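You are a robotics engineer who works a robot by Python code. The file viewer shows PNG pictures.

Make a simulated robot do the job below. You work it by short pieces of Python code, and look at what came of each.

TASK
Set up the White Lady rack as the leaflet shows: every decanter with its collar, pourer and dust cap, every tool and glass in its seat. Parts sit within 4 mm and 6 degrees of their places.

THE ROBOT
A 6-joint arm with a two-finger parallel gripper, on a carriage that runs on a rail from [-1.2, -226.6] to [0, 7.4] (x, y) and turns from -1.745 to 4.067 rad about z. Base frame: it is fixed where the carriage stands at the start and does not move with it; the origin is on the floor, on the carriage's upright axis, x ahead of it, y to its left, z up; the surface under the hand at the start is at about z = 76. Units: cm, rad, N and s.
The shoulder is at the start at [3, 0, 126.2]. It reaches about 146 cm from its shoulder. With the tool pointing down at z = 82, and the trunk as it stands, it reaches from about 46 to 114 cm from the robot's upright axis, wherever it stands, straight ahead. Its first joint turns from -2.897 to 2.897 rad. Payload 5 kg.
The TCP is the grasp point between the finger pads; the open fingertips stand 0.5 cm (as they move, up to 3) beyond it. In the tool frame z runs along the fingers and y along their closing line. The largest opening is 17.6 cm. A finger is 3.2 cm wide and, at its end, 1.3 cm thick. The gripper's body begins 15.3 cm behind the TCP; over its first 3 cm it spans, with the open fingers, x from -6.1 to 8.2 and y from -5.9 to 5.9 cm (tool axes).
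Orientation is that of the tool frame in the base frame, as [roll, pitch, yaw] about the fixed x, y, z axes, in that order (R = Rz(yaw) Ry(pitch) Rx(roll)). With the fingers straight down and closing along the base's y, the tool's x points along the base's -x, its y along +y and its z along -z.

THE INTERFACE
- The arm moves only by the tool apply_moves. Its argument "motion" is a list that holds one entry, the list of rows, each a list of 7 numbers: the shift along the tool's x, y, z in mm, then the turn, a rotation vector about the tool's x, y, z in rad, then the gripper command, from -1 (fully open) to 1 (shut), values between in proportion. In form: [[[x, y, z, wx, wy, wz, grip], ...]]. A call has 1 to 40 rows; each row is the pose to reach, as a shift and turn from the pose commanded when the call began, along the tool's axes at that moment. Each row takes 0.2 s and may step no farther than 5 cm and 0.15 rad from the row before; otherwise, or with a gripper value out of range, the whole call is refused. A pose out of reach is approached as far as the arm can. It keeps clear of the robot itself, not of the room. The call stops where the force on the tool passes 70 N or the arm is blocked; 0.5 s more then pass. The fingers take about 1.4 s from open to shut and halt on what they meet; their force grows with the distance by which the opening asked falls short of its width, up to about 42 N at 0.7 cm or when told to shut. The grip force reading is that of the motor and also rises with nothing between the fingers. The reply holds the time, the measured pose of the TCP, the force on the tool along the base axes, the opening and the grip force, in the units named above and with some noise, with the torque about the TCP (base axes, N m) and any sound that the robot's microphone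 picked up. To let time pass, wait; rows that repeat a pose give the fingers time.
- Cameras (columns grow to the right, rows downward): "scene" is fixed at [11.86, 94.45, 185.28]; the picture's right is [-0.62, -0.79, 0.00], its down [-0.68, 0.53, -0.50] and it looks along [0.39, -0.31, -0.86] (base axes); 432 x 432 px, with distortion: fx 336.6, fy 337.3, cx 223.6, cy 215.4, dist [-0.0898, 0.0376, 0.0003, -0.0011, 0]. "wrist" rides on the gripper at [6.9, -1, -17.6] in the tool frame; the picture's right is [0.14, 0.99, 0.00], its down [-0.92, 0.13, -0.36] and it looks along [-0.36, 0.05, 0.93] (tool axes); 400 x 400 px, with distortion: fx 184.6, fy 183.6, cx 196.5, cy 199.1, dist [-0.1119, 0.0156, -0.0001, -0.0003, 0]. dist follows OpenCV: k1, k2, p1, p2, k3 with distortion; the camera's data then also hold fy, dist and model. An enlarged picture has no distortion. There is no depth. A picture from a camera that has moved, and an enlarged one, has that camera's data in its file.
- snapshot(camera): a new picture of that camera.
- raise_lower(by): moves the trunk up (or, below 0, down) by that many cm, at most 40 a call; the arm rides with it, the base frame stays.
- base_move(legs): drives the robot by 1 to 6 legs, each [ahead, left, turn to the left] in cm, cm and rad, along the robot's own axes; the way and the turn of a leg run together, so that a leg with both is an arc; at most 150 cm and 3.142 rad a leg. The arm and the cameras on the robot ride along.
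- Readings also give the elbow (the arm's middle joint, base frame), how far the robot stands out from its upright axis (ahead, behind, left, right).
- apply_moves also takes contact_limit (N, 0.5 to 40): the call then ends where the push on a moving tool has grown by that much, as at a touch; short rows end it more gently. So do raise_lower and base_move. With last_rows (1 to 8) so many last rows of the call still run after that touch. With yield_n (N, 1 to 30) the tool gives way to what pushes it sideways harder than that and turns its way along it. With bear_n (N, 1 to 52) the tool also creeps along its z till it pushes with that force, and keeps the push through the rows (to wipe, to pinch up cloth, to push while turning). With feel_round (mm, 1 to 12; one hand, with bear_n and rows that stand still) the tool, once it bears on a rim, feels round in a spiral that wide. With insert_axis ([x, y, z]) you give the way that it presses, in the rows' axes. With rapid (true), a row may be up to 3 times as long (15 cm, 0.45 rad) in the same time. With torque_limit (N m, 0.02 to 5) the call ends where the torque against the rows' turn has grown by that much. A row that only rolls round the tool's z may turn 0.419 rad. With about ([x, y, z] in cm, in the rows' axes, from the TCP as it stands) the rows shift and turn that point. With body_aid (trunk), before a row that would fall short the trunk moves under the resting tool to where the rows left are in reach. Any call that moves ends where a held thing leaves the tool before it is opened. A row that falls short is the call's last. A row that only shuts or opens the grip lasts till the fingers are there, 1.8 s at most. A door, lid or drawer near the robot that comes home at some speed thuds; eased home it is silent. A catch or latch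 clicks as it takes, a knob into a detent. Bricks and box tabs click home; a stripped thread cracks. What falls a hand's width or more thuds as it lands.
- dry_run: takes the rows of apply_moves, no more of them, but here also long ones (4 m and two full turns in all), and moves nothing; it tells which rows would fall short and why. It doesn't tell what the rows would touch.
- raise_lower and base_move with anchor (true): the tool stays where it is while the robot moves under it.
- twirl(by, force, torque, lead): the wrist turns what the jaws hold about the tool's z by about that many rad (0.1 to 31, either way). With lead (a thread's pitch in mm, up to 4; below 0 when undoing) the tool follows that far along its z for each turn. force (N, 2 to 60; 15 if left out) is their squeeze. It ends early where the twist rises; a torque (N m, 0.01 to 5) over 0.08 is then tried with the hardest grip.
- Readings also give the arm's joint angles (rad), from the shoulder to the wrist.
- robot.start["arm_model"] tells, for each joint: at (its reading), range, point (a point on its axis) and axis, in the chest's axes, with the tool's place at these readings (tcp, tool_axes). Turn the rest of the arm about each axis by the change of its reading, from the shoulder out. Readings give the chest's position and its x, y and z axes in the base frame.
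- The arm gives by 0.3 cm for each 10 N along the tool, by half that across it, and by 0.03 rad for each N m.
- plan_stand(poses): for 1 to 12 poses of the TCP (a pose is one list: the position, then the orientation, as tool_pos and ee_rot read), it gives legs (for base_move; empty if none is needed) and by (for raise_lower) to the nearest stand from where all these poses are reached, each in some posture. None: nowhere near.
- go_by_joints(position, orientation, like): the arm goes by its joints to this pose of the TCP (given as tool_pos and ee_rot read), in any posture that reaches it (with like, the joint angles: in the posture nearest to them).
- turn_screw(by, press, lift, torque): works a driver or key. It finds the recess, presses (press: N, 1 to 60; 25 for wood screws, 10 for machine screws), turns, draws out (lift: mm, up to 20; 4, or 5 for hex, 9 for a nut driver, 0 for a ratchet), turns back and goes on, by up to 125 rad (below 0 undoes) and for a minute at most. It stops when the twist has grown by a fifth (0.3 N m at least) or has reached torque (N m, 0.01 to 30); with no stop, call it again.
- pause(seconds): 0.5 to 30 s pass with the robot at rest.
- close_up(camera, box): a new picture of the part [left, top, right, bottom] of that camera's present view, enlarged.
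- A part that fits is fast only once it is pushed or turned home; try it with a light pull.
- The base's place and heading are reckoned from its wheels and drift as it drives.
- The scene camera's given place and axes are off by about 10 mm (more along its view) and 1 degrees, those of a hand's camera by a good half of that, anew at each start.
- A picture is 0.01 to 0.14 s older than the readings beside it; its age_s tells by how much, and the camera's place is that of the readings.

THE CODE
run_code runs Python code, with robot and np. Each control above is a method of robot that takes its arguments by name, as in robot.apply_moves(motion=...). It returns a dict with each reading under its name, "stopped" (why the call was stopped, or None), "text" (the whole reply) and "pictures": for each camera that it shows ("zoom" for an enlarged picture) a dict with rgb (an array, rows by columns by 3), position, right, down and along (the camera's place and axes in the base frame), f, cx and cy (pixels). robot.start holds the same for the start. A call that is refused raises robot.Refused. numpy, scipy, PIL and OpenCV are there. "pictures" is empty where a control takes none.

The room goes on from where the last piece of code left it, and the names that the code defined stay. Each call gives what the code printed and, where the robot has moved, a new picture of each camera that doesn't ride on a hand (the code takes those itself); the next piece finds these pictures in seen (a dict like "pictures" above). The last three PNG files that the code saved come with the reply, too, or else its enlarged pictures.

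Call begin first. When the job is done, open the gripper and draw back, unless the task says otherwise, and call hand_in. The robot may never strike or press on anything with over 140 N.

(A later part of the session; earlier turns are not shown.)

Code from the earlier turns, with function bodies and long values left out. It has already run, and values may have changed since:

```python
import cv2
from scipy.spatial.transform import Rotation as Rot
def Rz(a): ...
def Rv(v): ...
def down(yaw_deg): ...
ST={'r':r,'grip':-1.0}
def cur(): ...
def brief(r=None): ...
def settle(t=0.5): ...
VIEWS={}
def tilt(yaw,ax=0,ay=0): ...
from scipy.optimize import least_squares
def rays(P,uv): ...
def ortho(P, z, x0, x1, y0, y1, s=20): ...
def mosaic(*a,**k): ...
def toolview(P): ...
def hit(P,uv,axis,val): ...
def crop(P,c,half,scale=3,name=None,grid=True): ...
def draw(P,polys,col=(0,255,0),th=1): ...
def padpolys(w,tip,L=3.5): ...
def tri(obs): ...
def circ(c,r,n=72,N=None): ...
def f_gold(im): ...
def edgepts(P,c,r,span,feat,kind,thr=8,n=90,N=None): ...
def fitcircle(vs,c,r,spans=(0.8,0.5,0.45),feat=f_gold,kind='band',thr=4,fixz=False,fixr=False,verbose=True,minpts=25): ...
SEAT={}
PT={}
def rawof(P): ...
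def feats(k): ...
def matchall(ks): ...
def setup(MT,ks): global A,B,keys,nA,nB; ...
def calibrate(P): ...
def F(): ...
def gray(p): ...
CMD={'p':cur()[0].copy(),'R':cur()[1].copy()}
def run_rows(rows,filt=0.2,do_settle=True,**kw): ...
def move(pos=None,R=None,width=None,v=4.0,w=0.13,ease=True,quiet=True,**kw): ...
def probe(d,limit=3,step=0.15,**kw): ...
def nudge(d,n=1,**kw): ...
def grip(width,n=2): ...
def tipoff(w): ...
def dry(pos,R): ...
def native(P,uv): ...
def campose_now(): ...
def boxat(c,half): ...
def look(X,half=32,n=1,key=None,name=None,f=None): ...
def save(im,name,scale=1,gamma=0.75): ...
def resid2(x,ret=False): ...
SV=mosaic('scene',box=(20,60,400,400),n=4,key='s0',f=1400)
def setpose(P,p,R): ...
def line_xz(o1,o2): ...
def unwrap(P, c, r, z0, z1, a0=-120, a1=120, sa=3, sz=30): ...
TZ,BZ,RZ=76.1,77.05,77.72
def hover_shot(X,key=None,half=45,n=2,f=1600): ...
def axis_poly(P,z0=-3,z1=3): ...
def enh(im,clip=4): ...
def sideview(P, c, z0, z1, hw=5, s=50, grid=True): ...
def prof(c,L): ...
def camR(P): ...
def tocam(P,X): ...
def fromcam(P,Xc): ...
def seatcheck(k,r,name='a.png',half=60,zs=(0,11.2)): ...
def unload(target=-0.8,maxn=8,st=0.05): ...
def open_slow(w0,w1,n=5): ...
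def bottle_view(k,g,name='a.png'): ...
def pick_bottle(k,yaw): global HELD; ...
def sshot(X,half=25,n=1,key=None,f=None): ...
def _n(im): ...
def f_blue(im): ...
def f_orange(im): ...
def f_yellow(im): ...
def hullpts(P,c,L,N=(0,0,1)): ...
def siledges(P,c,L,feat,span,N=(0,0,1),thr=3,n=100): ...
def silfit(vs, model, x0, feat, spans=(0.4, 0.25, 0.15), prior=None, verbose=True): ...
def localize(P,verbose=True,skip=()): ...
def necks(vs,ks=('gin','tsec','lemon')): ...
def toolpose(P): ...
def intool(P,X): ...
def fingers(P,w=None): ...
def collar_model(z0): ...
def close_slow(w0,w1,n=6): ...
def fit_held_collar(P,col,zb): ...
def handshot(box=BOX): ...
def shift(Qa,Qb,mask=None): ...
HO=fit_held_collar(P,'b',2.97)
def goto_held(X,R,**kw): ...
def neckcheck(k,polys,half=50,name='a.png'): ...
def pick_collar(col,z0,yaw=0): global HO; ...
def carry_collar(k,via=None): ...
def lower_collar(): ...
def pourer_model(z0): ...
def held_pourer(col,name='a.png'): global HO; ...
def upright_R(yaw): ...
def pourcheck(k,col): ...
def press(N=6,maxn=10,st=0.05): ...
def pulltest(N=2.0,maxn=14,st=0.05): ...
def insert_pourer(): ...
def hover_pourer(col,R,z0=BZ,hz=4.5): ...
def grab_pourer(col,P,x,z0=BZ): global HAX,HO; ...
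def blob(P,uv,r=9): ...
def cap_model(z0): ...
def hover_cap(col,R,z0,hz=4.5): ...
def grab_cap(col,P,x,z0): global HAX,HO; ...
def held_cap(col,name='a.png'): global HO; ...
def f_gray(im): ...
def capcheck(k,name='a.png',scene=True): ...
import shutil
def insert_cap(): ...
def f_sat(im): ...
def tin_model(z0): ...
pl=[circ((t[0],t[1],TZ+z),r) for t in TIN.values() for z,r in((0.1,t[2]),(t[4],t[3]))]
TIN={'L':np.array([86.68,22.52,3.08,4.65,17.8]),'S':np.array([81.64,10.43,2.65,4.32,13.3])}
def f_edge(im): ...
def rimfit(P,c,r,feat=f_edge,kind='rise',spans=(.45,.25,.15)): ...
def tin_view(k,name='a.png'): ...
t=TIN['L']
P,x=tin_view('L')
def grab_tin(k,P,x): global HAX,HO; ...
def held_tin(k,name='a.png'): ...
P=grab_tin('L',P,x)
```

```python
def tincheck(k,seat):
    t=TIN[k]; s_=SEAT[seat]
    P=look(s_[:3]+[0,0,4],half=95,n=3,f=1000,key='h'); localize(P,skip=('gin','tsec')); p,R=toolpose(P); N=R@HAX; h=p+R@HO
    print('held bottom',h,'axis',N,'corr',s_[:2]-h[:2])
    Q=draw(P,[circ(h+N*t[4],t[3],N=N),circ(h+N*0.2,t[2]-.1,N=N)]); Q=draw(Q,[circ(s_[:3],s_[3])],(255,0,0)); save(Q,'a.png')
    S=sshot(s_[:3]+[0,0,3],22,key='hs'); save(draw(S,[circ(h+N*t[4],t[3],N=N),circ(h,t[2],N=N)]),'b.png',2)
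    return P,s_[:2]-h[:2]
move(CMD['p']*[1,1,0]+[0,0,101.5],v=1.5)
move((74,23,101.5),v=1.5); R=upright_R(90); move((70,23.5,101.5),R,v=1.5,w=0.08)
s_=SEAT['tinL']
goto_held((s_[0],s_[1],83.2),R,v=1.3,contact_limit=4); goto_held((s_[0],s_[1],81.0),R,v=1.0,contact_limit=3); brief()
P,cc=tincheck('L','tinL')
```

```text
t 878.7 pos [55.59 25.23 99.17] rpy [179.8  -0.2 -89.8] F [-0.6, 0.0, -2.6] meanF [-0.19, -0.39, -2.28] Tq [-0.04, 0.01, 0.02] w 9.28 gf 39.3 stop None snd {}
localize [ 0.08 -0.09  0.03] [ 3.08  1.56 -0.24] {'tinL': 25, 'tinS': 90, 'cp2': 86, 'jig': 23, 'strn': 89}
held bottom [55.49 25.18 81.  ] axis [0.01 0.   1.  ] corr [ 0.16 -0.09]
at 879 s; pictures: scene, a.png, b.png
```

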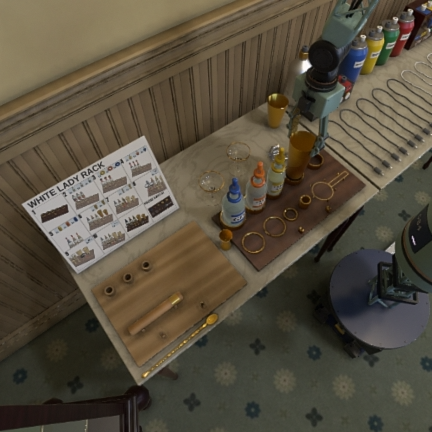

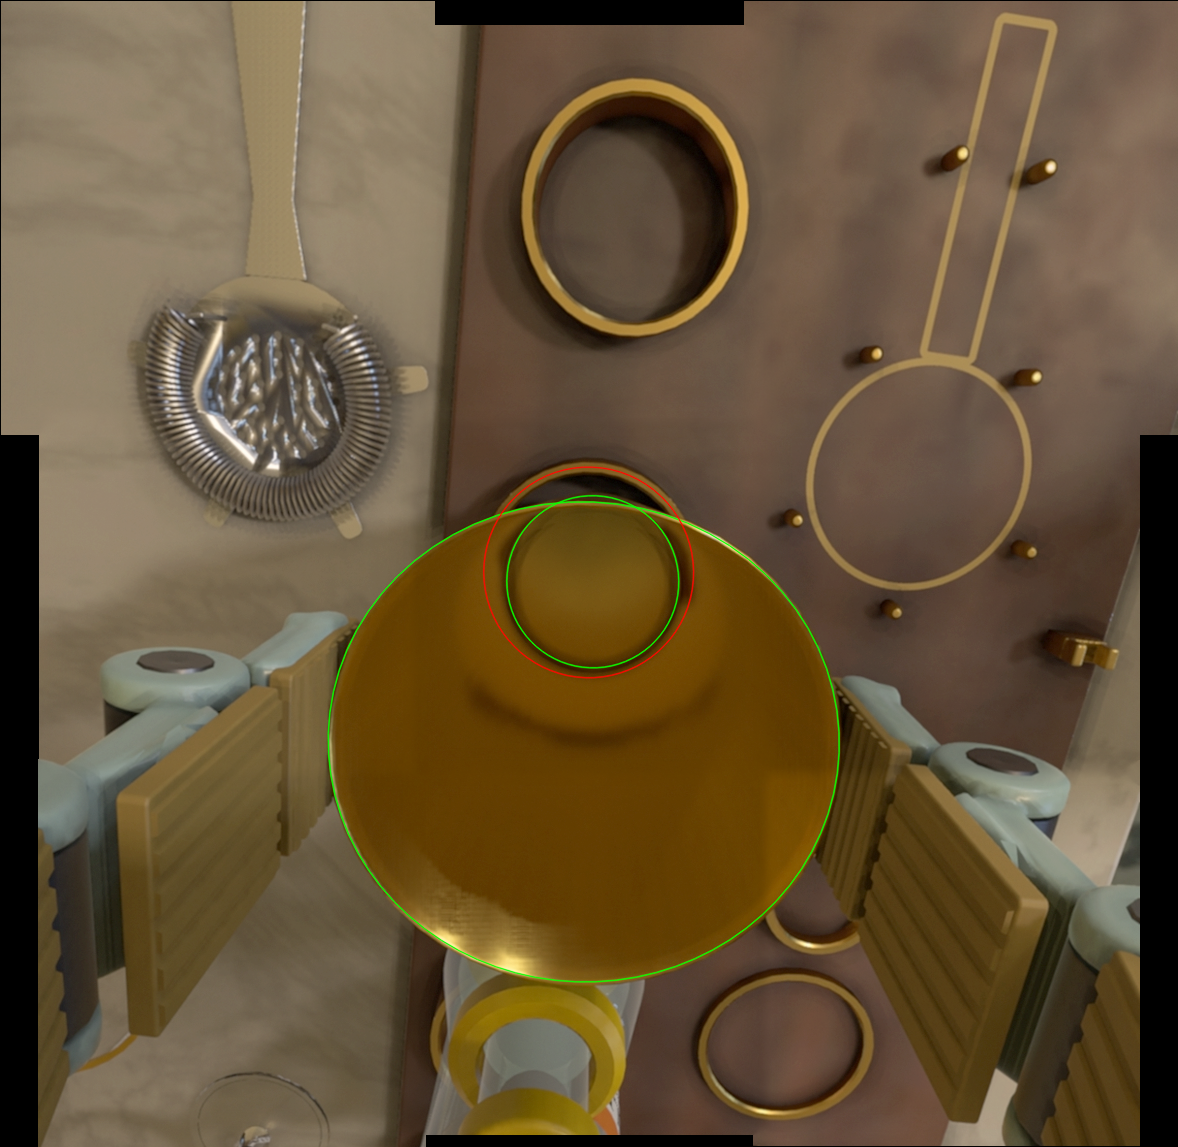

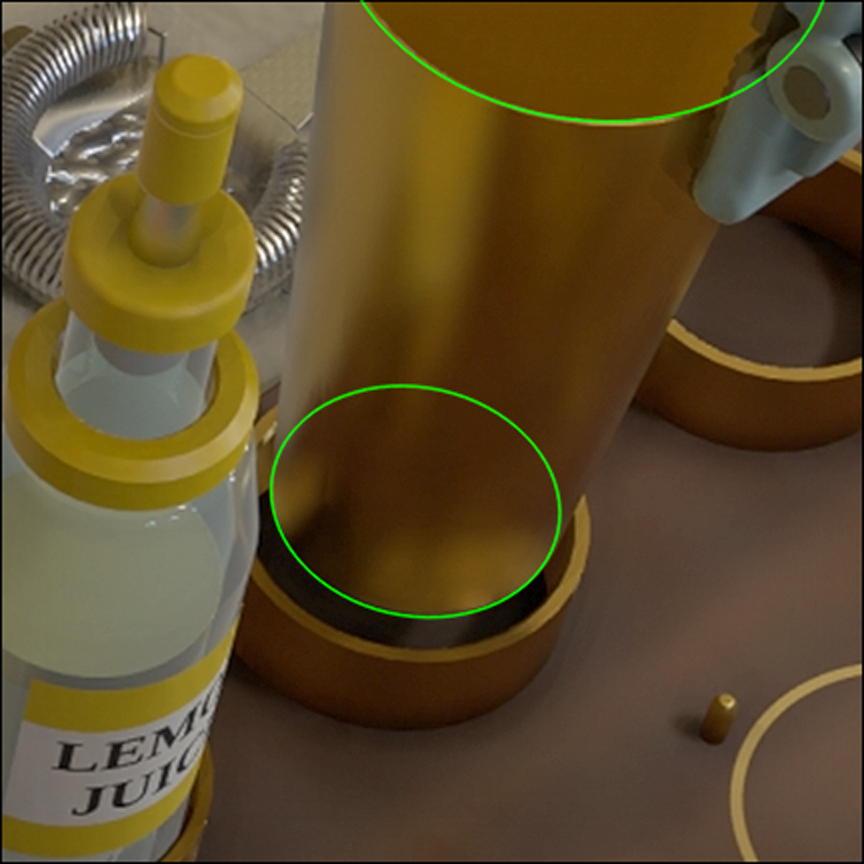

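```python
def set_down(depth,zfloor,w0,w1,limit=2.0,step=0.12,tol=0.25,tgt=-0.5):
    r=probe((0,0,-depth),limit,step); brief()
    zb=(cur()[0]+cur()[1]@HO)[2]; print('bottom z',zb)
    assert ST['stop'] and abs(zb-zfloor)<tol
    unload(tgt); open_slow(w0,w1); brief()
nudge((0.14,-0.06,0))
set_down(3.8,RZ,9.1,11.0)
move(CMD['p']*[1,1,0]+[0,0,108],v=2)
t=TIN['S']
move((70,14,108),down(0),width=10.6); move((t[0],t[1],103)); move((t[0],t[1],94.5),v=2,contact_limit=4); brief()
P,x=tin_view('S')
```

```text
t 886.6 pos [55.8  25.1  95.96] rpy [179.8  -0.2 -89.8] F [0.5, 0.1, -2.1] meanF [0.21, -0.24, -2.09] Tq [-0.01, 0.01, 0.02] w 9.28 gf 39.9 stop None snd {}
bottom z 77.69920852255012
unloaded [-0.05 -0.13 -0.06] [55.77 25.08 95.95]
t 890.7 pos [55.83 25.08 95.91] rpy [179.8  -0.1 -89.9] F [0.4, 0.7, 0.8] meanF [0.44, -0.06, -0.14] Tq [0.0, 0.0, 0.02] w 11.03 gf 0.1 stop None snd {}
t 904.5 pos [81.81 10.37 94.48] rpy [-179.9    0.2  180. ] F [-0.1, -0.6, -0.4] meanF [-0.32, 0.09, -0.31] Tq [-0.04, 0.02, 0.01] w 10.62 gf 0.0 stop None snd {}
[81.79 10.45 89.4   4.33] med res 0.026 band 0.0 [[0.02, 0.01, 0.01]]
in tool [-0.02  0.02  5.1 ]
at 905 s; pictures: scene, a.png
```

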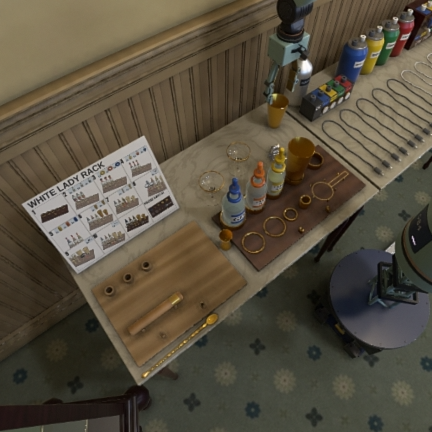

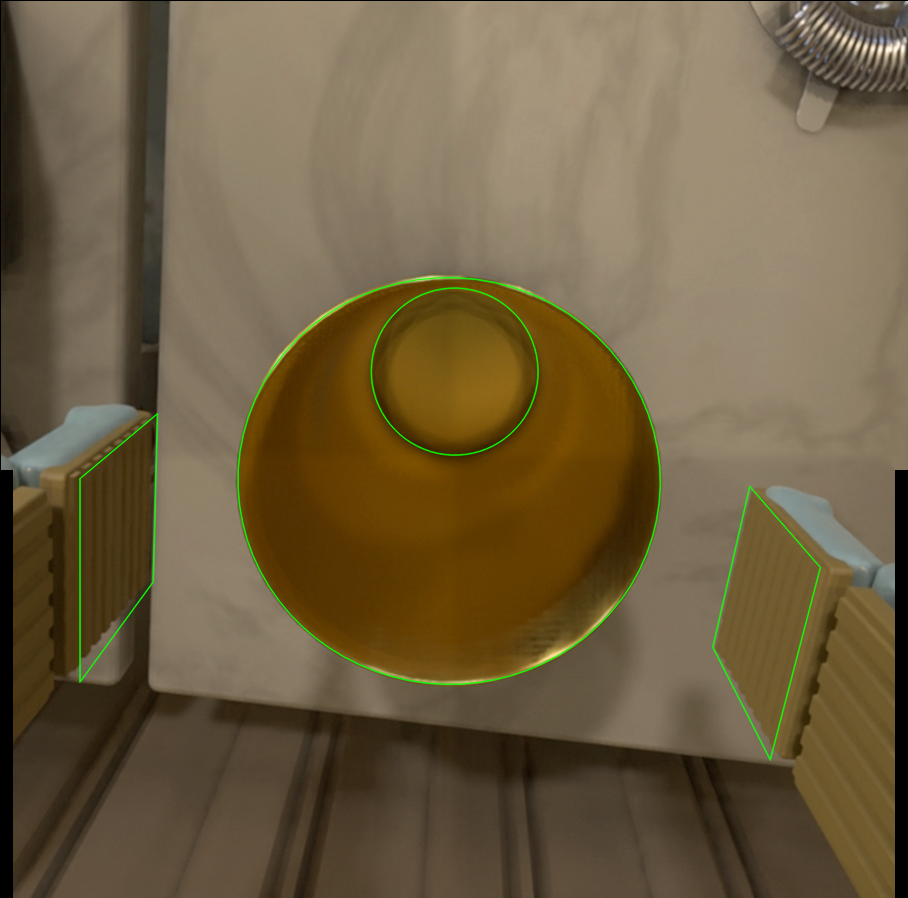

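```python
P=grab_tin('S',P,x); shutil.copy('a.png','c.png')
assert 8.4<ST['r']['grip_width']<8.8
move(CMD['p']*[1,1,0]+[0,0,97],v=1.5)
move((72,12,97),v=1.5); R=upright_R(90); move((69,12.8,97),R,v=1.5,w=0.08)
s_=SEAT['tinS']
goto_held((s_[0],s_[1],83.2),R,v=1.3,contact_limit=4); goto_held((s_[0],s_[1],81.0),R,v=1.0,contact_limit=3); brief()
def tincheck(k,seat):
    t=TIN[k]; s_=SEAT[seat]
    P=look(s_[:3]+[0,0,4],half=95,n=3,f=1000,key='h'); localize(P,skip=('gin','tsec','lemon','tinL')); p,R=toolpose(P); N=R@HAX; h=p+R@HO
    print('held bottom',h,'axis',N,'corr',s_[:2]-h[:2])
    Q=draw(P,[circ(h+N*t[4],t[3],N=N),circ(h+N*0.2,t[2]-.1,N=N)]); Q=draw(Q,[circ(s_[:3],s_[3])],(255,0,0)); save(Q,'a.png')
    return P,s_[:2]-h[:2]
P,cc=tincheck('S','tinS')
```

```text
[81.82 10.41 89.4   4.36] med res 0.025 band 0.0 [[0.02, 0.0, 0.01]]
in tool [-0.07 -0.03  0.54]
t 911.4 pos [81.76 10.43 89.96] rpy [-179.9    0.2  180. ] F [-1.0, 0.0, 0.7] meanF [-0.02, -0.11, -0.22] Tq [0.02, -0.01, 0.02] w 8.44 gf 41.0 stop None snd {}
t 914.2 pos [81.76 10.4  91.25] rpy [-179.9    0.2  180. ] F [-0.7, 0.2, -1.2] meanF [0.06, 0.1, -1.53] Tq [0.0, 0.0, -0.02] w 8.44 gf 40.7 stop None snd {}
[81.72 10.43 90.76  4.33] med res 0.025 band 0.0 [[-0.01, 0.01, -0.01]]
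rim moved [-0.04  0.01  0.  ]
t 934.5 pos [55.38 13.47 94.84] rpy [-179.9    0.3  -90.1] F [0.3, 1.0, -1.5] meanF [-0.37, 0.12, -1.4] Tq [-0.03, -0.02, 0.01] w 8.44 gf 40.9 stop None snd {}
localize [ 0.01  0.1  -0.03] [-0.73 -0.18  1.  ] {'tinS': 21, 'jig': 25, 'mud': 83, 'strn': 20}
held bottom [55.38 13.7  80.99] axis [ 0. -0.  1.] corr [ 0.2 -0.1]
at 934 s; pictures: scene, c.png, a.png
```

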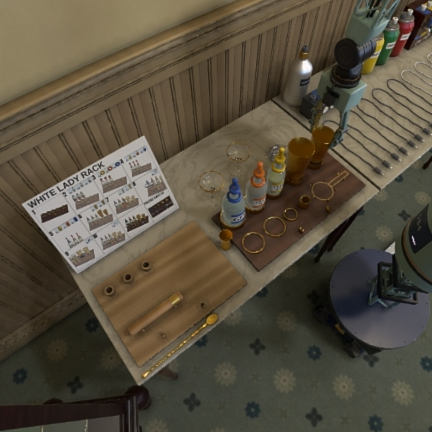

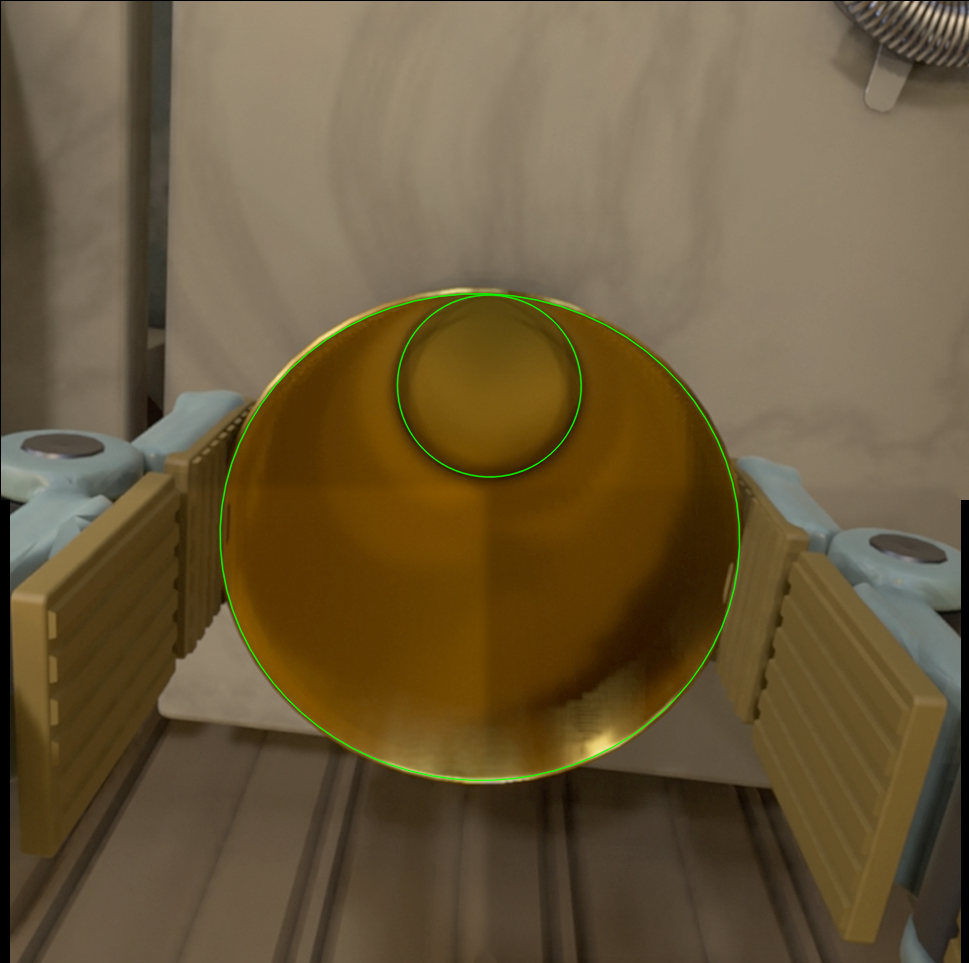

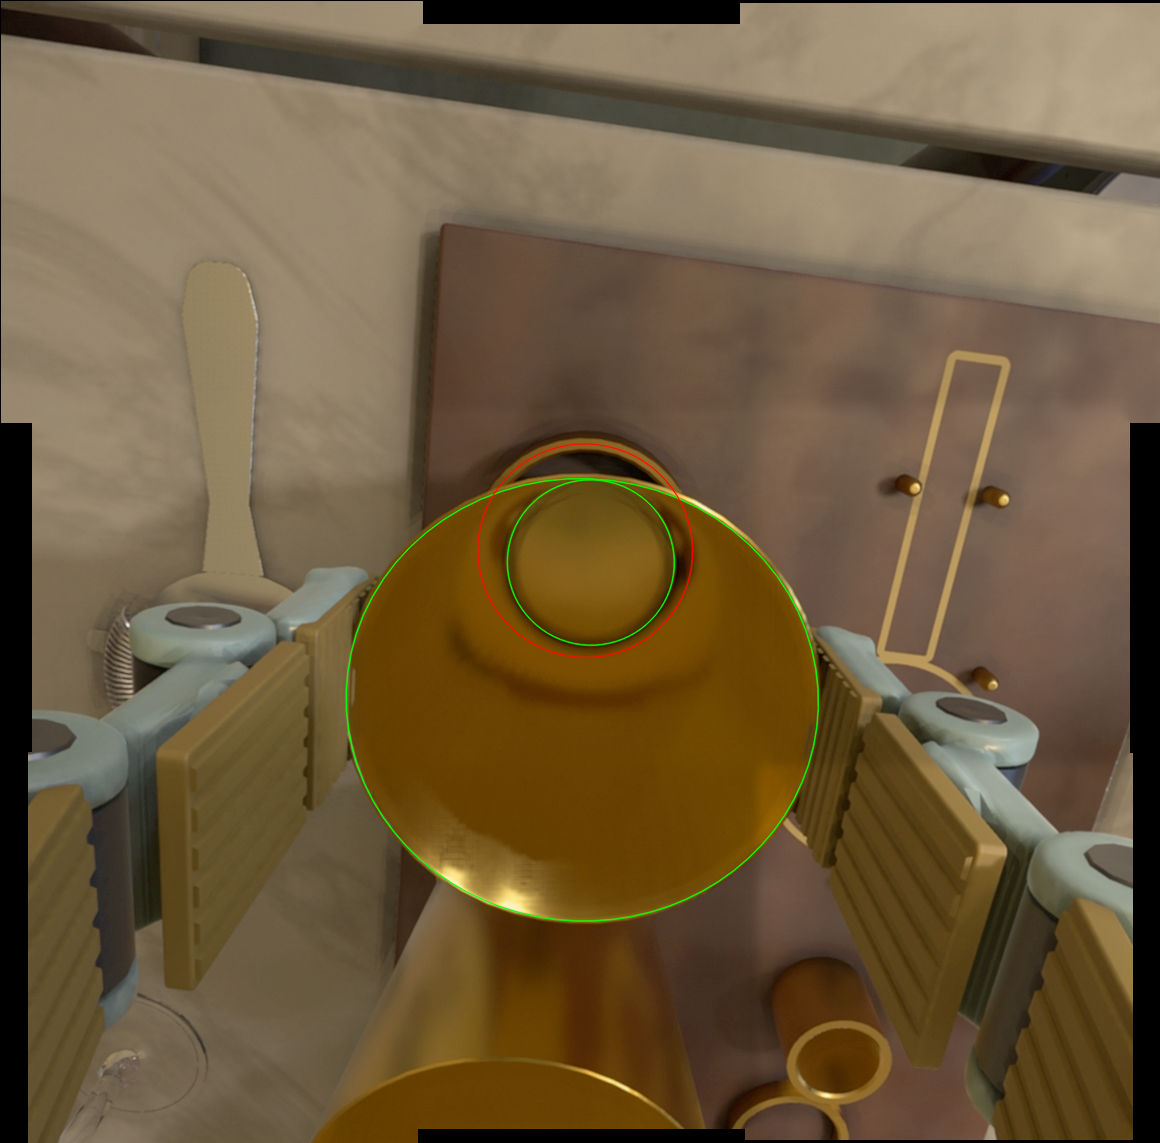

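```python
nudge((0.17,-0.06,0))
set_down(3.8,RZ,8.3,10.4)
move(CMD['p']*[1,1,0]+[0,0,110],v=2)
JG=fitcircle(['d0','d2','c4','r0','r1','r2'],PT['jig'],2.15,spans=(.3,.2),kind='band',thr=3)
save(np.hstack([sideview(VIEWS['p0'],JG,74,87,3,60),sideview(VIEWS['b1'] if False else VIEWS['c0'],JG,72,85,3,60)]),'a.png',gamma=1)
o=[ortho(VIEWS[k],79.4,40,49,83,109,36) for k in('d0','d1','d2')]
im=np.vstack(o)
for j in range(3):
    for y in range(84,109): 
        cv2.line(im,(int((109-y)*36),j*324),(int((109-y)*36),j*324+10),(255,255,255),1); cv2.putText(im,str(y),(int((109-y)*36)-10,j*324+22),0,0.35,(255,255,255),1)
    for x in range(41,49): cv2.putText(im,'-'+str(x),(0,j*324+int((49-x)*36)+4),0,0.35,(255,255,255),1)
save(im,'b.png')
```

```text
t 942.6 pos [55.75 13.5  91.49] rpy [-179.9    0.3  -90.1] F [-0.6, -0.4, 0.0] meanF [0.37, 0.08, 0.27] Tq [-0.07, -0.01, -0.01] w 8.44 gf 41.1 stop None snd {}
bottom z 77.65030810726297
unloaded [0.37 0.08 0.27] [55.75 13.5  91.49]
t 945.3 pos [55.79 13.48 91.49] rpy [-179.9    0.3  -90.1] F [0.0, -0.4, -0.4] meanF [-0.24, -0.01, 0.04] Tq [0.04, 0.01, 0.01] w 10.42 gf 0.1 stop None snd {}
[50.1  63.12 84.12  2.18] med res 0.013 band 0.16 [[-0.01, 0.01, 0.0], [-0.0, 0.02, -0.0], [0.01, -0.02, -0.0], [0.01, 0.01, 0.01], [-0.0, -0.03, -0.0], [0.02, 0.01, 0.0]]
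at 949 s; pictures: scene, a.png, b.png
```

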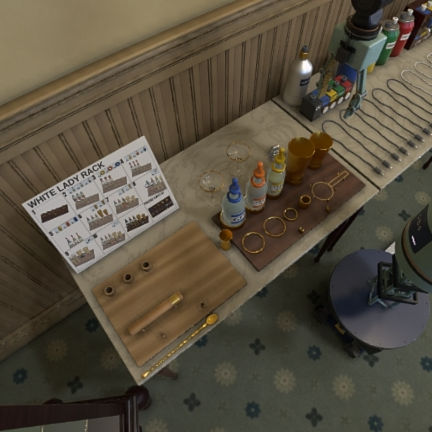

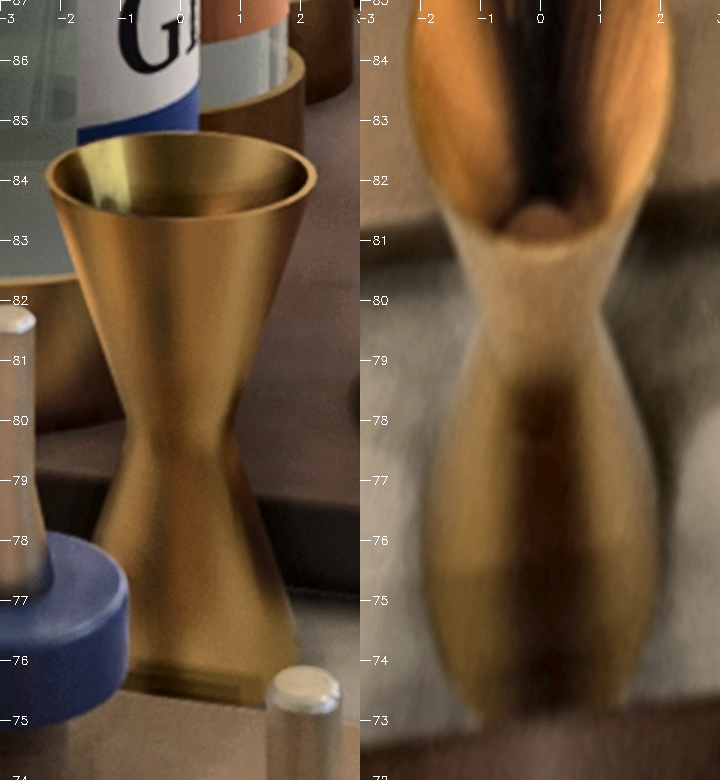

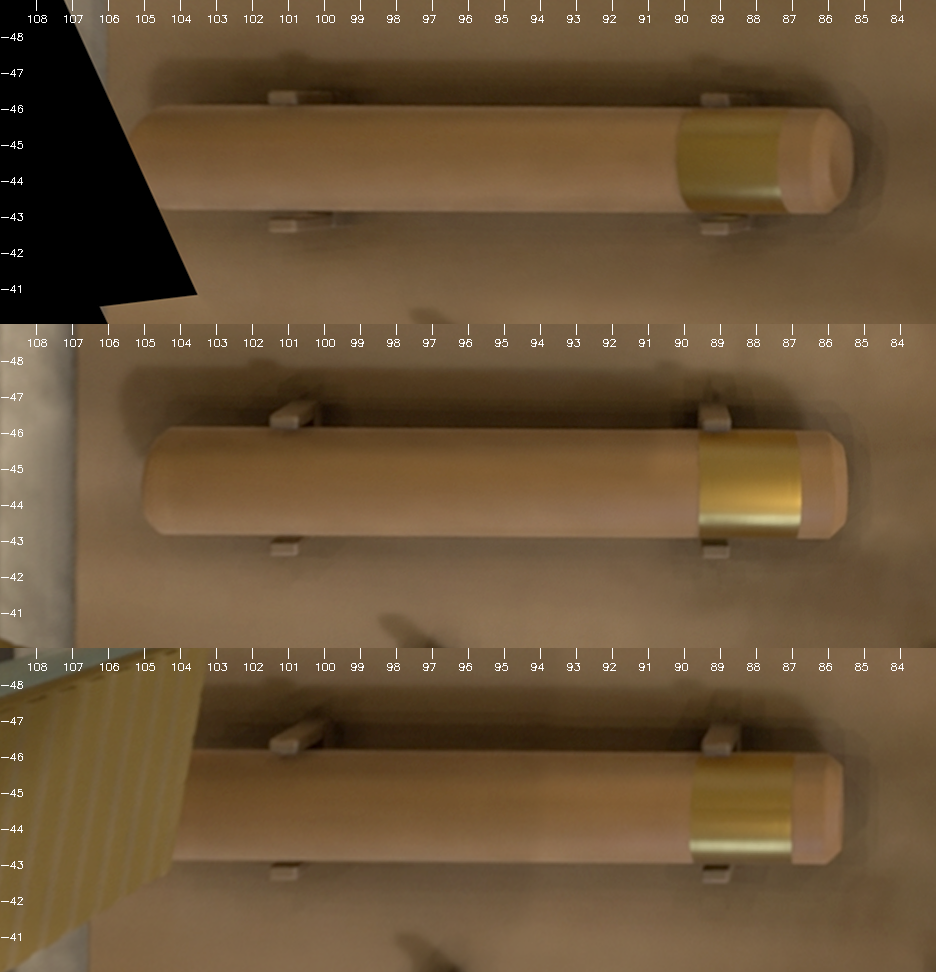

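```python
RJ=down(-54)
move((46,40,112),down(0),width=6.2); move((49,64.5,110),RJ); move((JG[0],JG[1],108),RJ,v=2); move((JG[0],JG[1],90),RJ,v=1.5,contact_limit=3); brief()
def jig_view(c,name='a.png'):
    P=look(np.array(c[:3])-[0,0,2],half=42,n=2,f=1700,key='h'); x=fitcircle([P],c[:3],2.18,spans=(.35,.2),kind='band',thr=1.5,fixz=True,minpts=15); print('in tool',intool(P,x[:3]))
    save(draw(P,[circ(x[:3],x[3]),circ(x[:3]-[0,0,8],2.0)]+fingers(P)),name); return P,x
P,x=jig_view(JG)
S=sshot((52,60,95),40); save(S,'b.png',2)
```

```text
t 966.8 pos [50.16 63.26 89.93] rpy [180.   -0.1 126. ] F [-0.4, -0.9, -0.7] meanF [0.24, 0.1, -0.11] Tq [-0.01, 0.01, 0.01] w 6.16 gf 0.0 stop None snd {}
[50.03 63.16 84.12  2.18] med res 0.003 band 0.13 [[-0.0, 0.0, 0.0]]
in tool [ 0.01 -0.07  5.86]
at 967 s; pictures: scene, a.png, b.png
```

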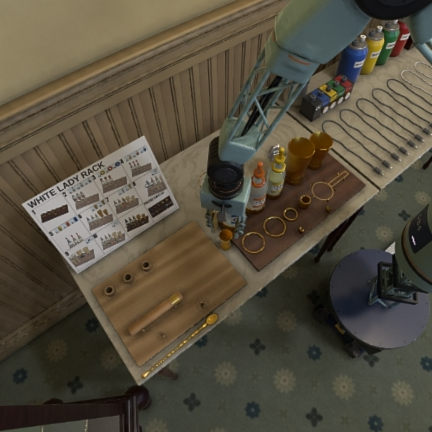

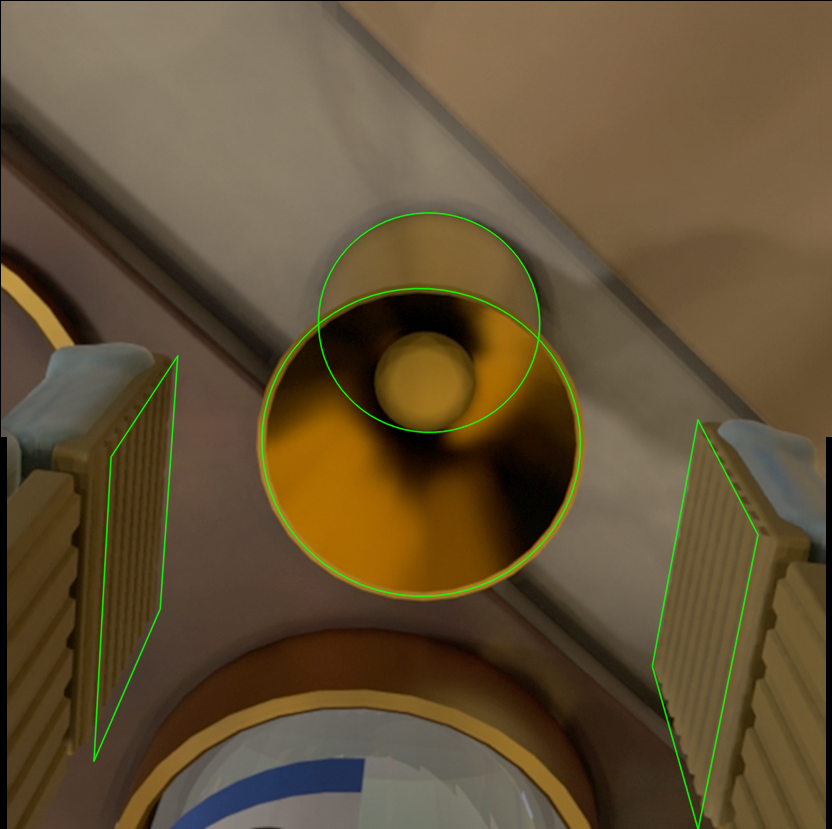

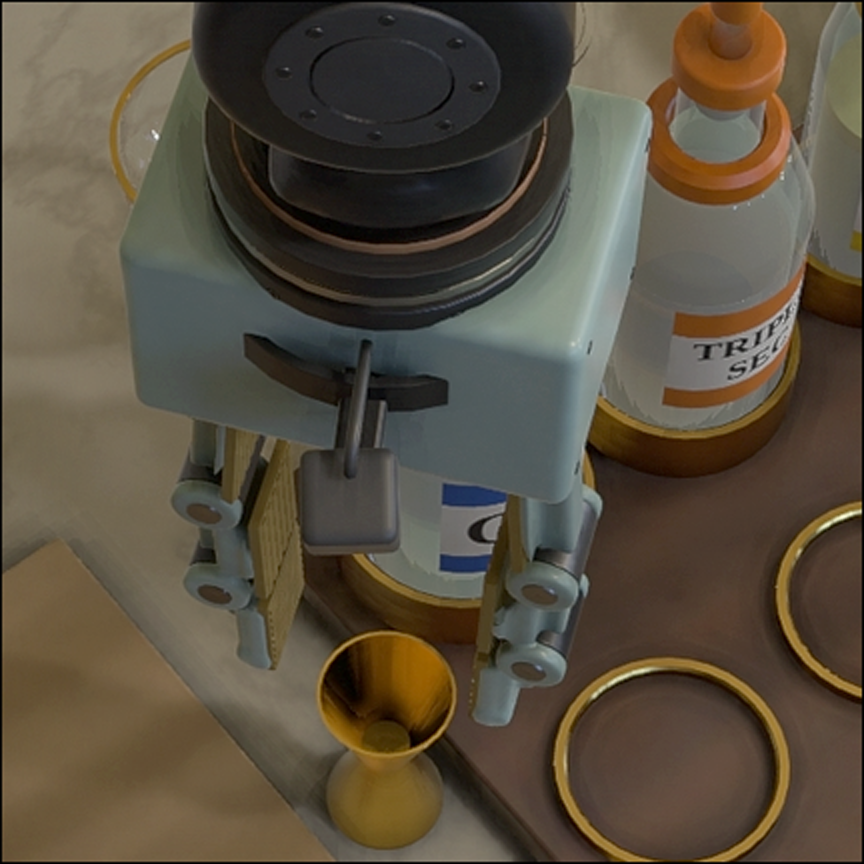

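```python
e=x[:3]+[0,0,0.9]-toolpose(P)[0]
move(CMD['p']+e,v=0.8,contact_limit=2.5); assert not ST['stop']
for i in range(3):
    P,x=jig_view(x); it=intool(P,x[:3])
    if abs(it[1]+.02)<0.07 or i==2: break
    nudge(CMD['R'][:,1]*(it[1]+.02))
HO=intool(P,(x[0],x[1],TZ)); HAX=toolpose(P)[1].T@[0,0,1]
close_slow(5.7,4.75,4); close_slow(4.4,3.5,4); brief()
nudge((0,0,1.0),4); settle(1); brief()
def held_jig(name='a.png'):
    tp,tR=cur(); P=look(tp+tR@(HO+HAX*6),half=42,n=2,f=1700,key='h'); p,R=toolpose(P); N=R@HAX; h=p+R@HO
    x=fitcircle([P],h+N*8.02,2.18,spans=(.25,.2),kind='band',thr=1.5,fixz=True,minpts=15); print('rim moved',x[:3]-h-N*8.02)
    save(draw(P,[circ(h+N*8.02,2.18,N=N),circ(h,2.0,N=N),circ(h+N*3.6,.8,N=N)]),name); return P
P=held_jig()
```

```text
[50.02 63.12 84.12  2.19] med res 0.003 band 0.13 [[-0.0, 0.0, 0.0]]
in tool [0.01 0.05 0.94]
t 974.0 pos [50.04 63.18 85.05] rpy [-179.9   -0.1  126. ] F [-0.3, 0.0, -0.2] meanF [0.09, 0.24, -0.14] Tq [-0.01, -0.02, 0.03] w 4.37 gf 41.2 stop None snd {}
t 976.6 pos [50.15 63.13 85.94] rpy [-179.9   -0.1  126. ] F [1.0, -0.1, -0.3] meanF [-0.22, 0.0, -0.66] Tq [-0.01, 0.0, 0.0] w 4.37 gf 40.6 stop None snd {}
[50.11 63.03 85.06  2.19] med res 0.013 band 0.13 [[0.0, 0.01, -0.0]]
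rim moved [-0.06 -0.05  0.  ]
at 977 s; pictures: scene, a.png
```

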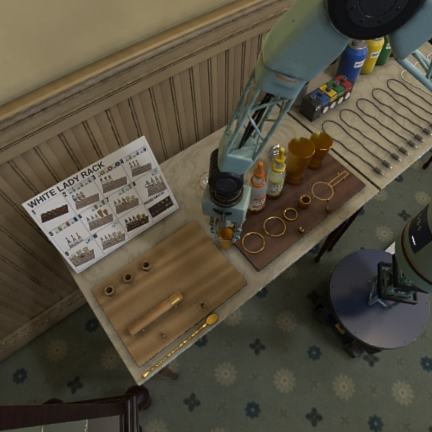

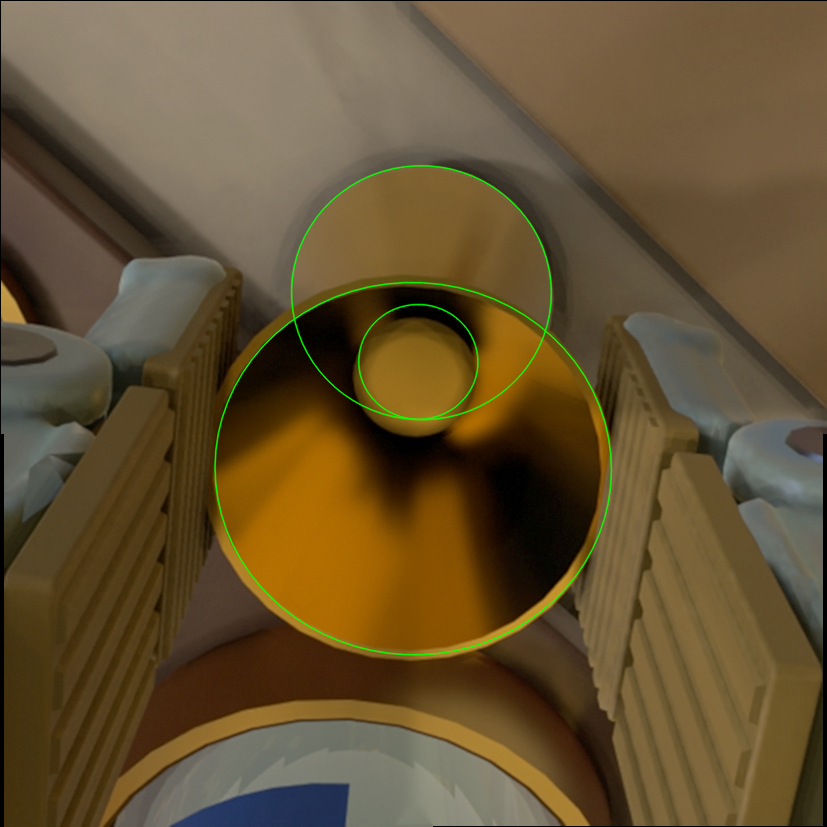

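```python
move(CMD['p']*[1,1,0]+[0,0,92],v=1.2)
R=upright_R(0)
move((43.5,64,92),v=1.5); move((43.5,60,92),R,w=0.08)
s_=SEAT['jig']
goto_held((s_[0]-.3,s_[1],83.1),R,v=1.5,contact_limit=4); goto_held((s_[0],s_[1],79.2),R,v=0.8,contact_limit=3); brief()
def jigcheck():
    P=look(s_[:3]+[0,0,2],half=85,n=3,f=1200,key='h'); localize(P,skip=('gin','tsec','lemon','tinL','tinS')); p,R=toolpose(P); N=R@HAX; h=p+R@HO
    print('held bottom',h,'axis',N,'corr',s_[:2]-h[:2])
    Q=draw(P,[circ(h+N*8.02,2.18,N=N),circ(h,2.0,N=N)]); Q=draw(Q,[circ(s_[:3],s_[3])],(255,0,0)); save(Q,'a.png')
    return P,s_[:2]-h[:2]
P,cc=jigcheck()
if np.linalg.norm(cc)>0.08:
    nudge((*cc,0)); P,cc=jigcheck()
```

```text
t 998.8 pos [44.24 37.54 88.15] rpy [-179.8    0.2 -179.9] F [-0.1, 0.0, -0.2] meanF [-0.1, 0.05, -0.58] Tq [0.01, -0.03, 0.0] w 4.37 gf 40.7 stop None snd {}
localize [-0.07  0.04  0.  ] [2.28 1.85 2.1 ] {'cp2': 56, 'mud': 64}
held bottom [44.13 37.7  79.22] axis [-0. -0.  1.] corr [ 0.01 -0.04]
at 999 s; pictures: scene, a.png
```

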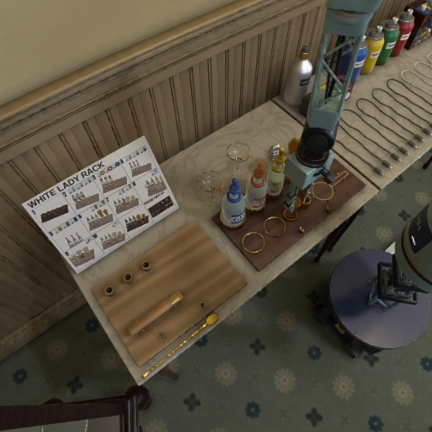

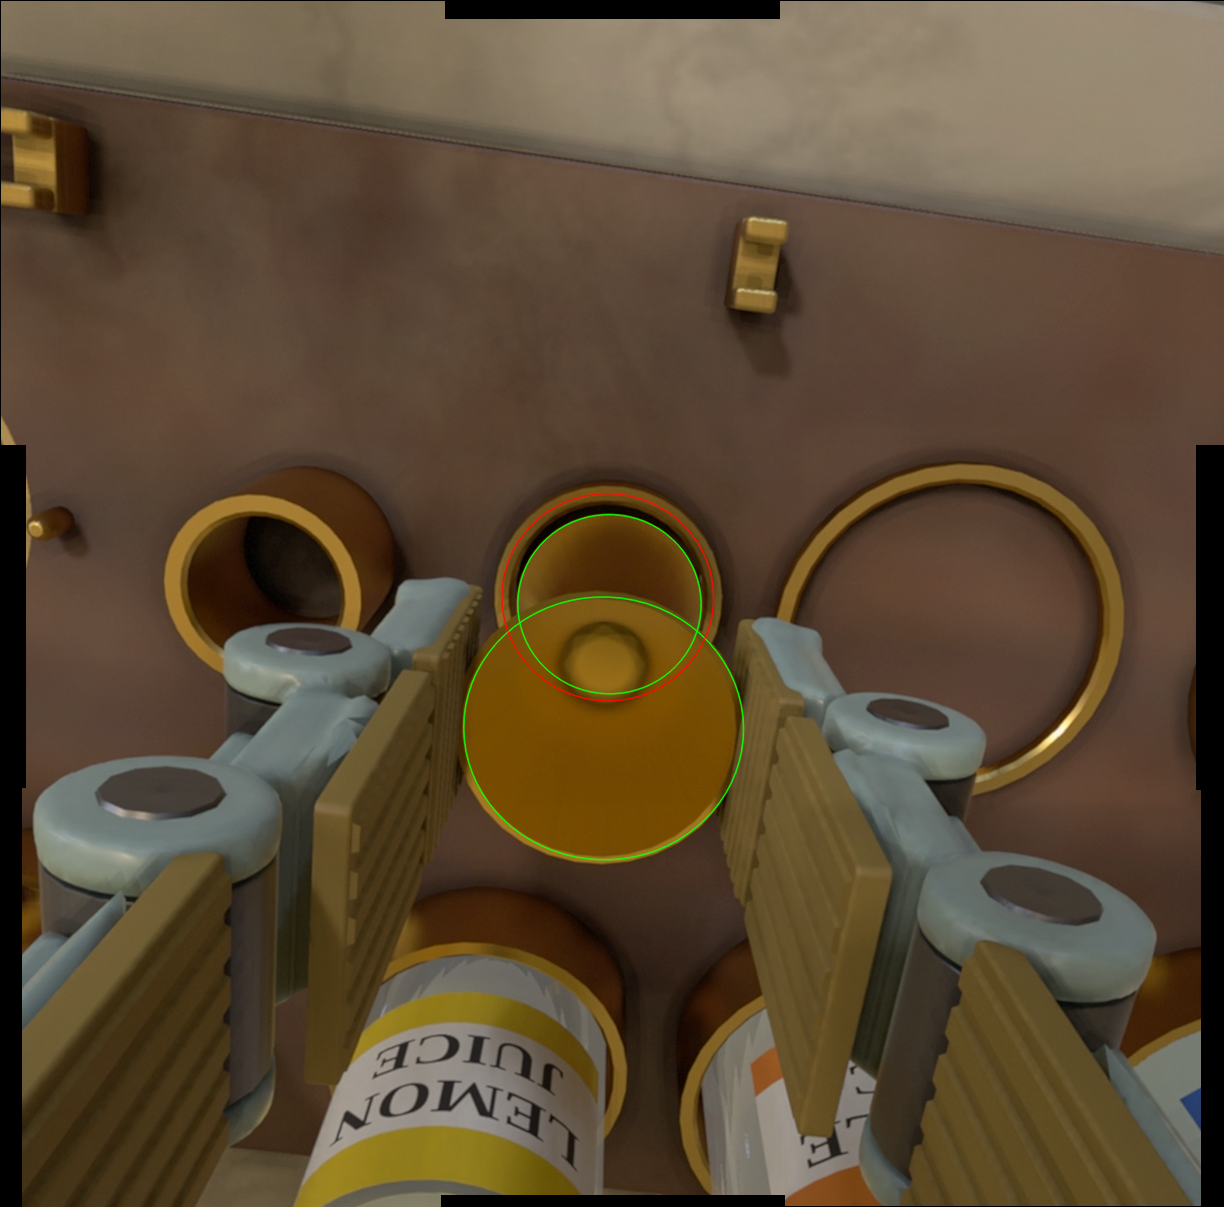

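```python
set_down(1.9,RZ,4.3,6.0,limit=1.5,step=0.08,tgt=-0.3)
move(CMD['p']*[1,1,0]+[0,0,100],v=1.5)
AM=robot.start['arm_model']; JA=np.array(AM['at']); JP=np.array(AM['point']); JX=np.array(AM['axis']); JR=np.array(AM['range'])
ACT=[0,1,3,4,5,6]
def chest():
    r=ST['r']; return np.array(r['chest position']),np.array(r['chest axes']).T
def fk(q,ch=None):
    c,C=ch or chest(); R=np.eye(3); t=np.zeros(3); pts=[]
    for i in range(7):
        pts.append(c+C@(R@JP[i]+t))
        if i==2: continue
        a=JX[i]/np.linalg.norm(JX[i]); Ri=Rv(a*(q[i]-JA[i])); t=t+R@(JP[i]-Ri@JP[i]); R=R@Ri
    return c+C@(R@np.array(AM['tcp'])+t),C@R@np.array(AM['tool_axes']).T,pts
def ik(p,R,q0,ch=None):
    def f(x):
        q=np.zeros(7); q[ACT]=x; a,b,_=fk(q,ch); return np.r_[a-p,30*Rot.from_matrix(b.T@R).as_rotvec()]
    s=least_squares(f,np.array(q0)[ACT]); q=np.zeros(7); q[ACT]=s.x; return q,np.linalg.norm(s.fun)
def ikpath(poses,q0=None,n=8,ch=None,verbose=True):
    q=np.array(ST['r']['joint angles']) if q0 is None else q0; p0,R0,_=fk(q,ch)
    for p,R in poses:
        p=np.array(p,float); dr=Rot.from_matrix(R0.T@R).as_rotvec(); mg=9; er=0; jump=0
        for s in np.linspace(0,1,n+1)[1:]:
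            q1,e=ik(p0+(p-p0)*s,R0@Rv(dr*s),q,ch); jump=max(jump,abs(q1-q).max()); q=q1; er=max(er,e); mg=min(mg,np.minimum(q-JR[:,0],JR[:,1]-q)[ACT].min())
        pts=fk(q,ch)[2]
        if verbose: print(p,'q',q[ACT],'margin %.2f err %.2f jump %.2f'%(mg,er,jump),'elbow',pts[3].round(0),'wrist',pts[5].round(0))
        p0,R0=p,R
    return q
print(fk(np.array(ST['r']['joint angles']))[0],cur()[0])
RM0=tilt(90,0,-45); print(RM0)
RUP=Rv([-np.pi/2,0,0])@RM0
for az in(0,25,45):
    print('az',az)
    ikpath([((42,70,105),down(90)),((44.6,88,92),RM0),((44.6,92.3,80.6),RM0),((44.6,92.3,100),RM0),((40,70,103),down(90)),((40,55,100),Rz(np.radians(az))@RUP),((44.1,32,96),Rz(np.radians(az))@RUP),((44.1,32,90),Rz(np.radians(az))@RUP)])
print('lean -y')
ikpath([((40,70,103),down(90)),((40,55,103),down(0)),((40,40,103),down(-60)),((40,35,103),Rz(np.pi)@RUP),((44.1,29.7,90),Rz(np.pi)@RUP)])
```

```text
t 1004.3 pos [44.16 37.69 86.61] rpy [-179.8    0.2 -179.9] F [-0.1, 1.1, 0.3] meanF [0.19, -0.07, -0.22] Tq [0.03, 0.0, 0.02] w 4.37 gf 40.9 stop None snd {}
bottom z 77.64950201827061
unloaded [ 0.19 -0.07 -0.22] [44.16 37.69 86.61]
t 1006.3 pos [44.16 37.69 86.6 ] rpy [-179.8    0.2 -179.9] F [0.3, -0.2, 0.1] meanF [-0.24, 0.05, -0.14] Tq [0.0, 0.01, 0.01] w 5.99 gf 0.0 stop None snd {}
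OFF TARGET by [ 0.04  0.12 -8.1 ] [0.01 0.   0.  ] 283]
trunk travel left (down, up): [-22.9, 12.1]
robot x, y, heading: [-0.09, 7.05, 0.699]
stands out: [60.3, 176.8, 39.5, 203.9]
chest position: [0.03, 7.01, 126.3]
chest axes: [[0.764, 0.6452, -0.0001], [-0.6452, 0.764, 0.0], [0.0001, 0.0001, 1.0]]
[44.11 37.66 91.97] [44.2  37.72 91.9 ]
[[-0.   -1.    0.  ]
 [-0.71  0.    0.71]
 [-0.71  0.   -0.71]]
az 0
[ 42.  70. 105.] q [-0.29  0.66  1.9  -0.    0.58 -0.58] margin 0.19 err 0.00 jump 0.16 elbow [ 26.  45. 175.] wrist [ 42.  70. 138.]
[44.6 88.  92. ] q [-0.22  0.95  1.98  2.32  0.63 -2.92] margin 0.08 err 0.00 jump 0.55 elbow [ 36.  53. 161.] wrist [ 45.  64. 116.]
[44.6 92.3 80.6] q [-0.25  1.13  1.84  2.4   0.65 -2.98] margin 0.02 err 0.00 jump 0.02 elbow [ 37.  59. 150.] wrist [ 45.  69. 104.]
[ 44.6  92.3 100. ] q [-0.25  0.85  1.92  2.17  0.52 -2.7 ] margin 0.05 err 0.00 jump 0.05 elbow [ 32.  51. 166.] wrist [ 45.  69. 124.]
[ 40.  70. 103.] q [-0.32  0.67  1.94 -0.    0.54 -0.55] margin 0.44 err 0.00 jump 0.45 elbow [ 25.  46. 174.] wrist [ 40.  70. 136.]
[ 40.  55. 100.] q [-0.37  0.9   1.77 -0.37  1.22 -0.23] margin 0.66 err 0.00 jump 0.09 elbow [ 28.  56. 163.] wrist [ 40.  79. 124.]
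[44.1 32.  96. ] q [-0.14  0.85  2.16 -0.65  0.89 -0.11] margin 0.41 err 0.00 jump 0.06 elbow [ 37.  48. 166.] wrist [ 44.  56. 120.]
[44.1 32.  90. ] q [-0.14  0.95  2.13 -0.7   0.83 -0.05] margin 0.41 err 0.00 jump 0.01 elbow [ 39.  50. 160.] wrist [ 44.  56. 114.]
az 25
[ 42.  70. 105.] q [-0.29  0.66  1.9  -0.    0.58 -0.58] margin 0.19 err 0.00 jump 0.16 elbow [ 26.  45. 175.] wrist [ 42.  70. 138.]
[44.6 88.  92. ] q [-0.22  0.95  1.98  2.32  0.63 -2.92] margin 0.08 err 0.00 jump 0.55 elbow [ 36.  53. 161.] wrist [ 45.  64. 116.]
[44.6 92.3 80.6] q [-0.25  1.13  1.84  2.4   0.65 -2.98] margin 0.02 err 0.00 jump 0.02 elbow [ 37.  59. 150.] wrist [ 45.  69. 104.]
[ 44.6  92.3 100. ] q [-0.25  0.85  1.92  2.17  0.52 -2.7 ] margin 0.05 err 0.00 jump 0.05 elbow [ 32.  51. 166.] wrist [ 45.  69. 124.]
[ 40.  70. 103.] q [-0.32  0.67  1.94 -0.    0.54 -0.55] margin 0.44 err 0.00 jump 0.45 elbow [ 25.  46. 174.] wrist [ 40.  70. 136.]
[ 40.  55. 100.] q [-0.48  0.85  1.92 -0.64  1.06 -0.31] margin 0.64 err 0.00 jump 0.12 elbow [ 22.  57. 166.] wrist [ 30.  76. 124.]
[44.1 32.  96. ] q [-0.25  0.83  2.33 -1.08  0.78  0.03] margin 0.24 err 0.00 jump 0.08 elbow [ 32.  50. 167.] wrist [ 34.  53. 120.]
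[44.1 32.  90. ] q [-0.25  0.94  2.31 -1.16  0.74  0.14] margin 0.24 err 0.00 jump 0.01 elbow [ 34.  54. 161.] wrist [ 34.  53. 114.]
az 45
[ 42.  70. 105.] q [-0.29  0.66  1.9  -0.    0.58 -0.58] margin 0.19 err 0.00 jump 0.16 elbow [ 26.  45. 175.] wrist [ 42.  70. 138.]
[44.6 88.  92. ] q [-0.22  0.95  1.98  2.32  0.63 -2.92] margin 0.08 err 0.00 jump 0.55 elbow [ 36.  53. 161.] wrist [ 45.  64. 116.]
[44.6 92.3 80.6] q [-0.25  1.13  1.84  2.4   0.65 -2.98] margin 0.02 err 0.00 jump 0.02 elbow [ 37.  59. 150.] wrist [ 45.  69. 104.]
[ 44.6  92.3 100. ] q [-0.25  0.85  1.92  2.17  0.52 -2.7 ] margin 0.05 err 0.00 jump 0.05 elbow [ 32.  51. 166.] wrist [ 45.  69. 124.]
[ 40.  70. 103.] q [-0.32  0.67  1.94 -0.    0.54 -0.55] margin 0.44 err 0.00 jump 0.45 elbow [ 25.  46. 174.] wrist [ 40.  70. 136.]
[ 40.  55. 100.] q [-0.55  0.81  2.08 -0.92  0.92 -0.29] margin 0.48 err 0.00 jump 0.15 elbow [ 18.  56. 168.] wrist [ 23.  72. 124.]
[44.1 32.  96. ] q [-0.31  0.83  2.49 -1.54  0.76  0.26] margin 0.07 err 0.00 jump 0.10 elbow [ 30.  52. 167.] wrist [ 27.  49. 120.]
[44.1 32.  90. ] q [-0.31  0.96  2.46 -1.64  0.76  0.4 ] margin 0.08 err 0.00 jump 0.02 elbow [ 32.  56. 160.] wrist [ 27.  49. 114.]
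lean -y
[ 40.  70. 103.] q [-0.32  0.67  1.94 -0.    0.54 -0.55] margin 0.19 err 0.00 jump 0.16 elbow [ 25.  46. 174.] wrist [ 40.  70. 136.]
[ 40.  55. 103.] q [-0.18  0.57  2.21 -0.    0.36  0.89] margin 0.35 err 0.00 jump 0.18 elbow [ 27.  39. 179.] wrist [ 40.  55. 136.]
[ 40.  40. 103.] q [0.01 0.49 2.44 0.   0.21 1.74] margin 0.13 err 0.00 jump 0.11 elbow [ 29.  31. 181.] wrist [ 40.  40. 136.]
[ 40.  35. 103.] q [ 0.63  0.7   2.7   1.88  0.83 -0.34] margin -0.13 err 0.00 jump 0.63 elbow [ 47.  12. 173.] wrist [ 40.  11. 127.]
[44.1 29.7 90. ] q [ 0.77  0.99  2.57  1.9   0.84 -0.57] margin -0.12 err 0.00 jump 0.04 elbow [ 59.   5. 158.] wrist [ 44.   6. 114.]
at 1009 s; pictures: scene
```

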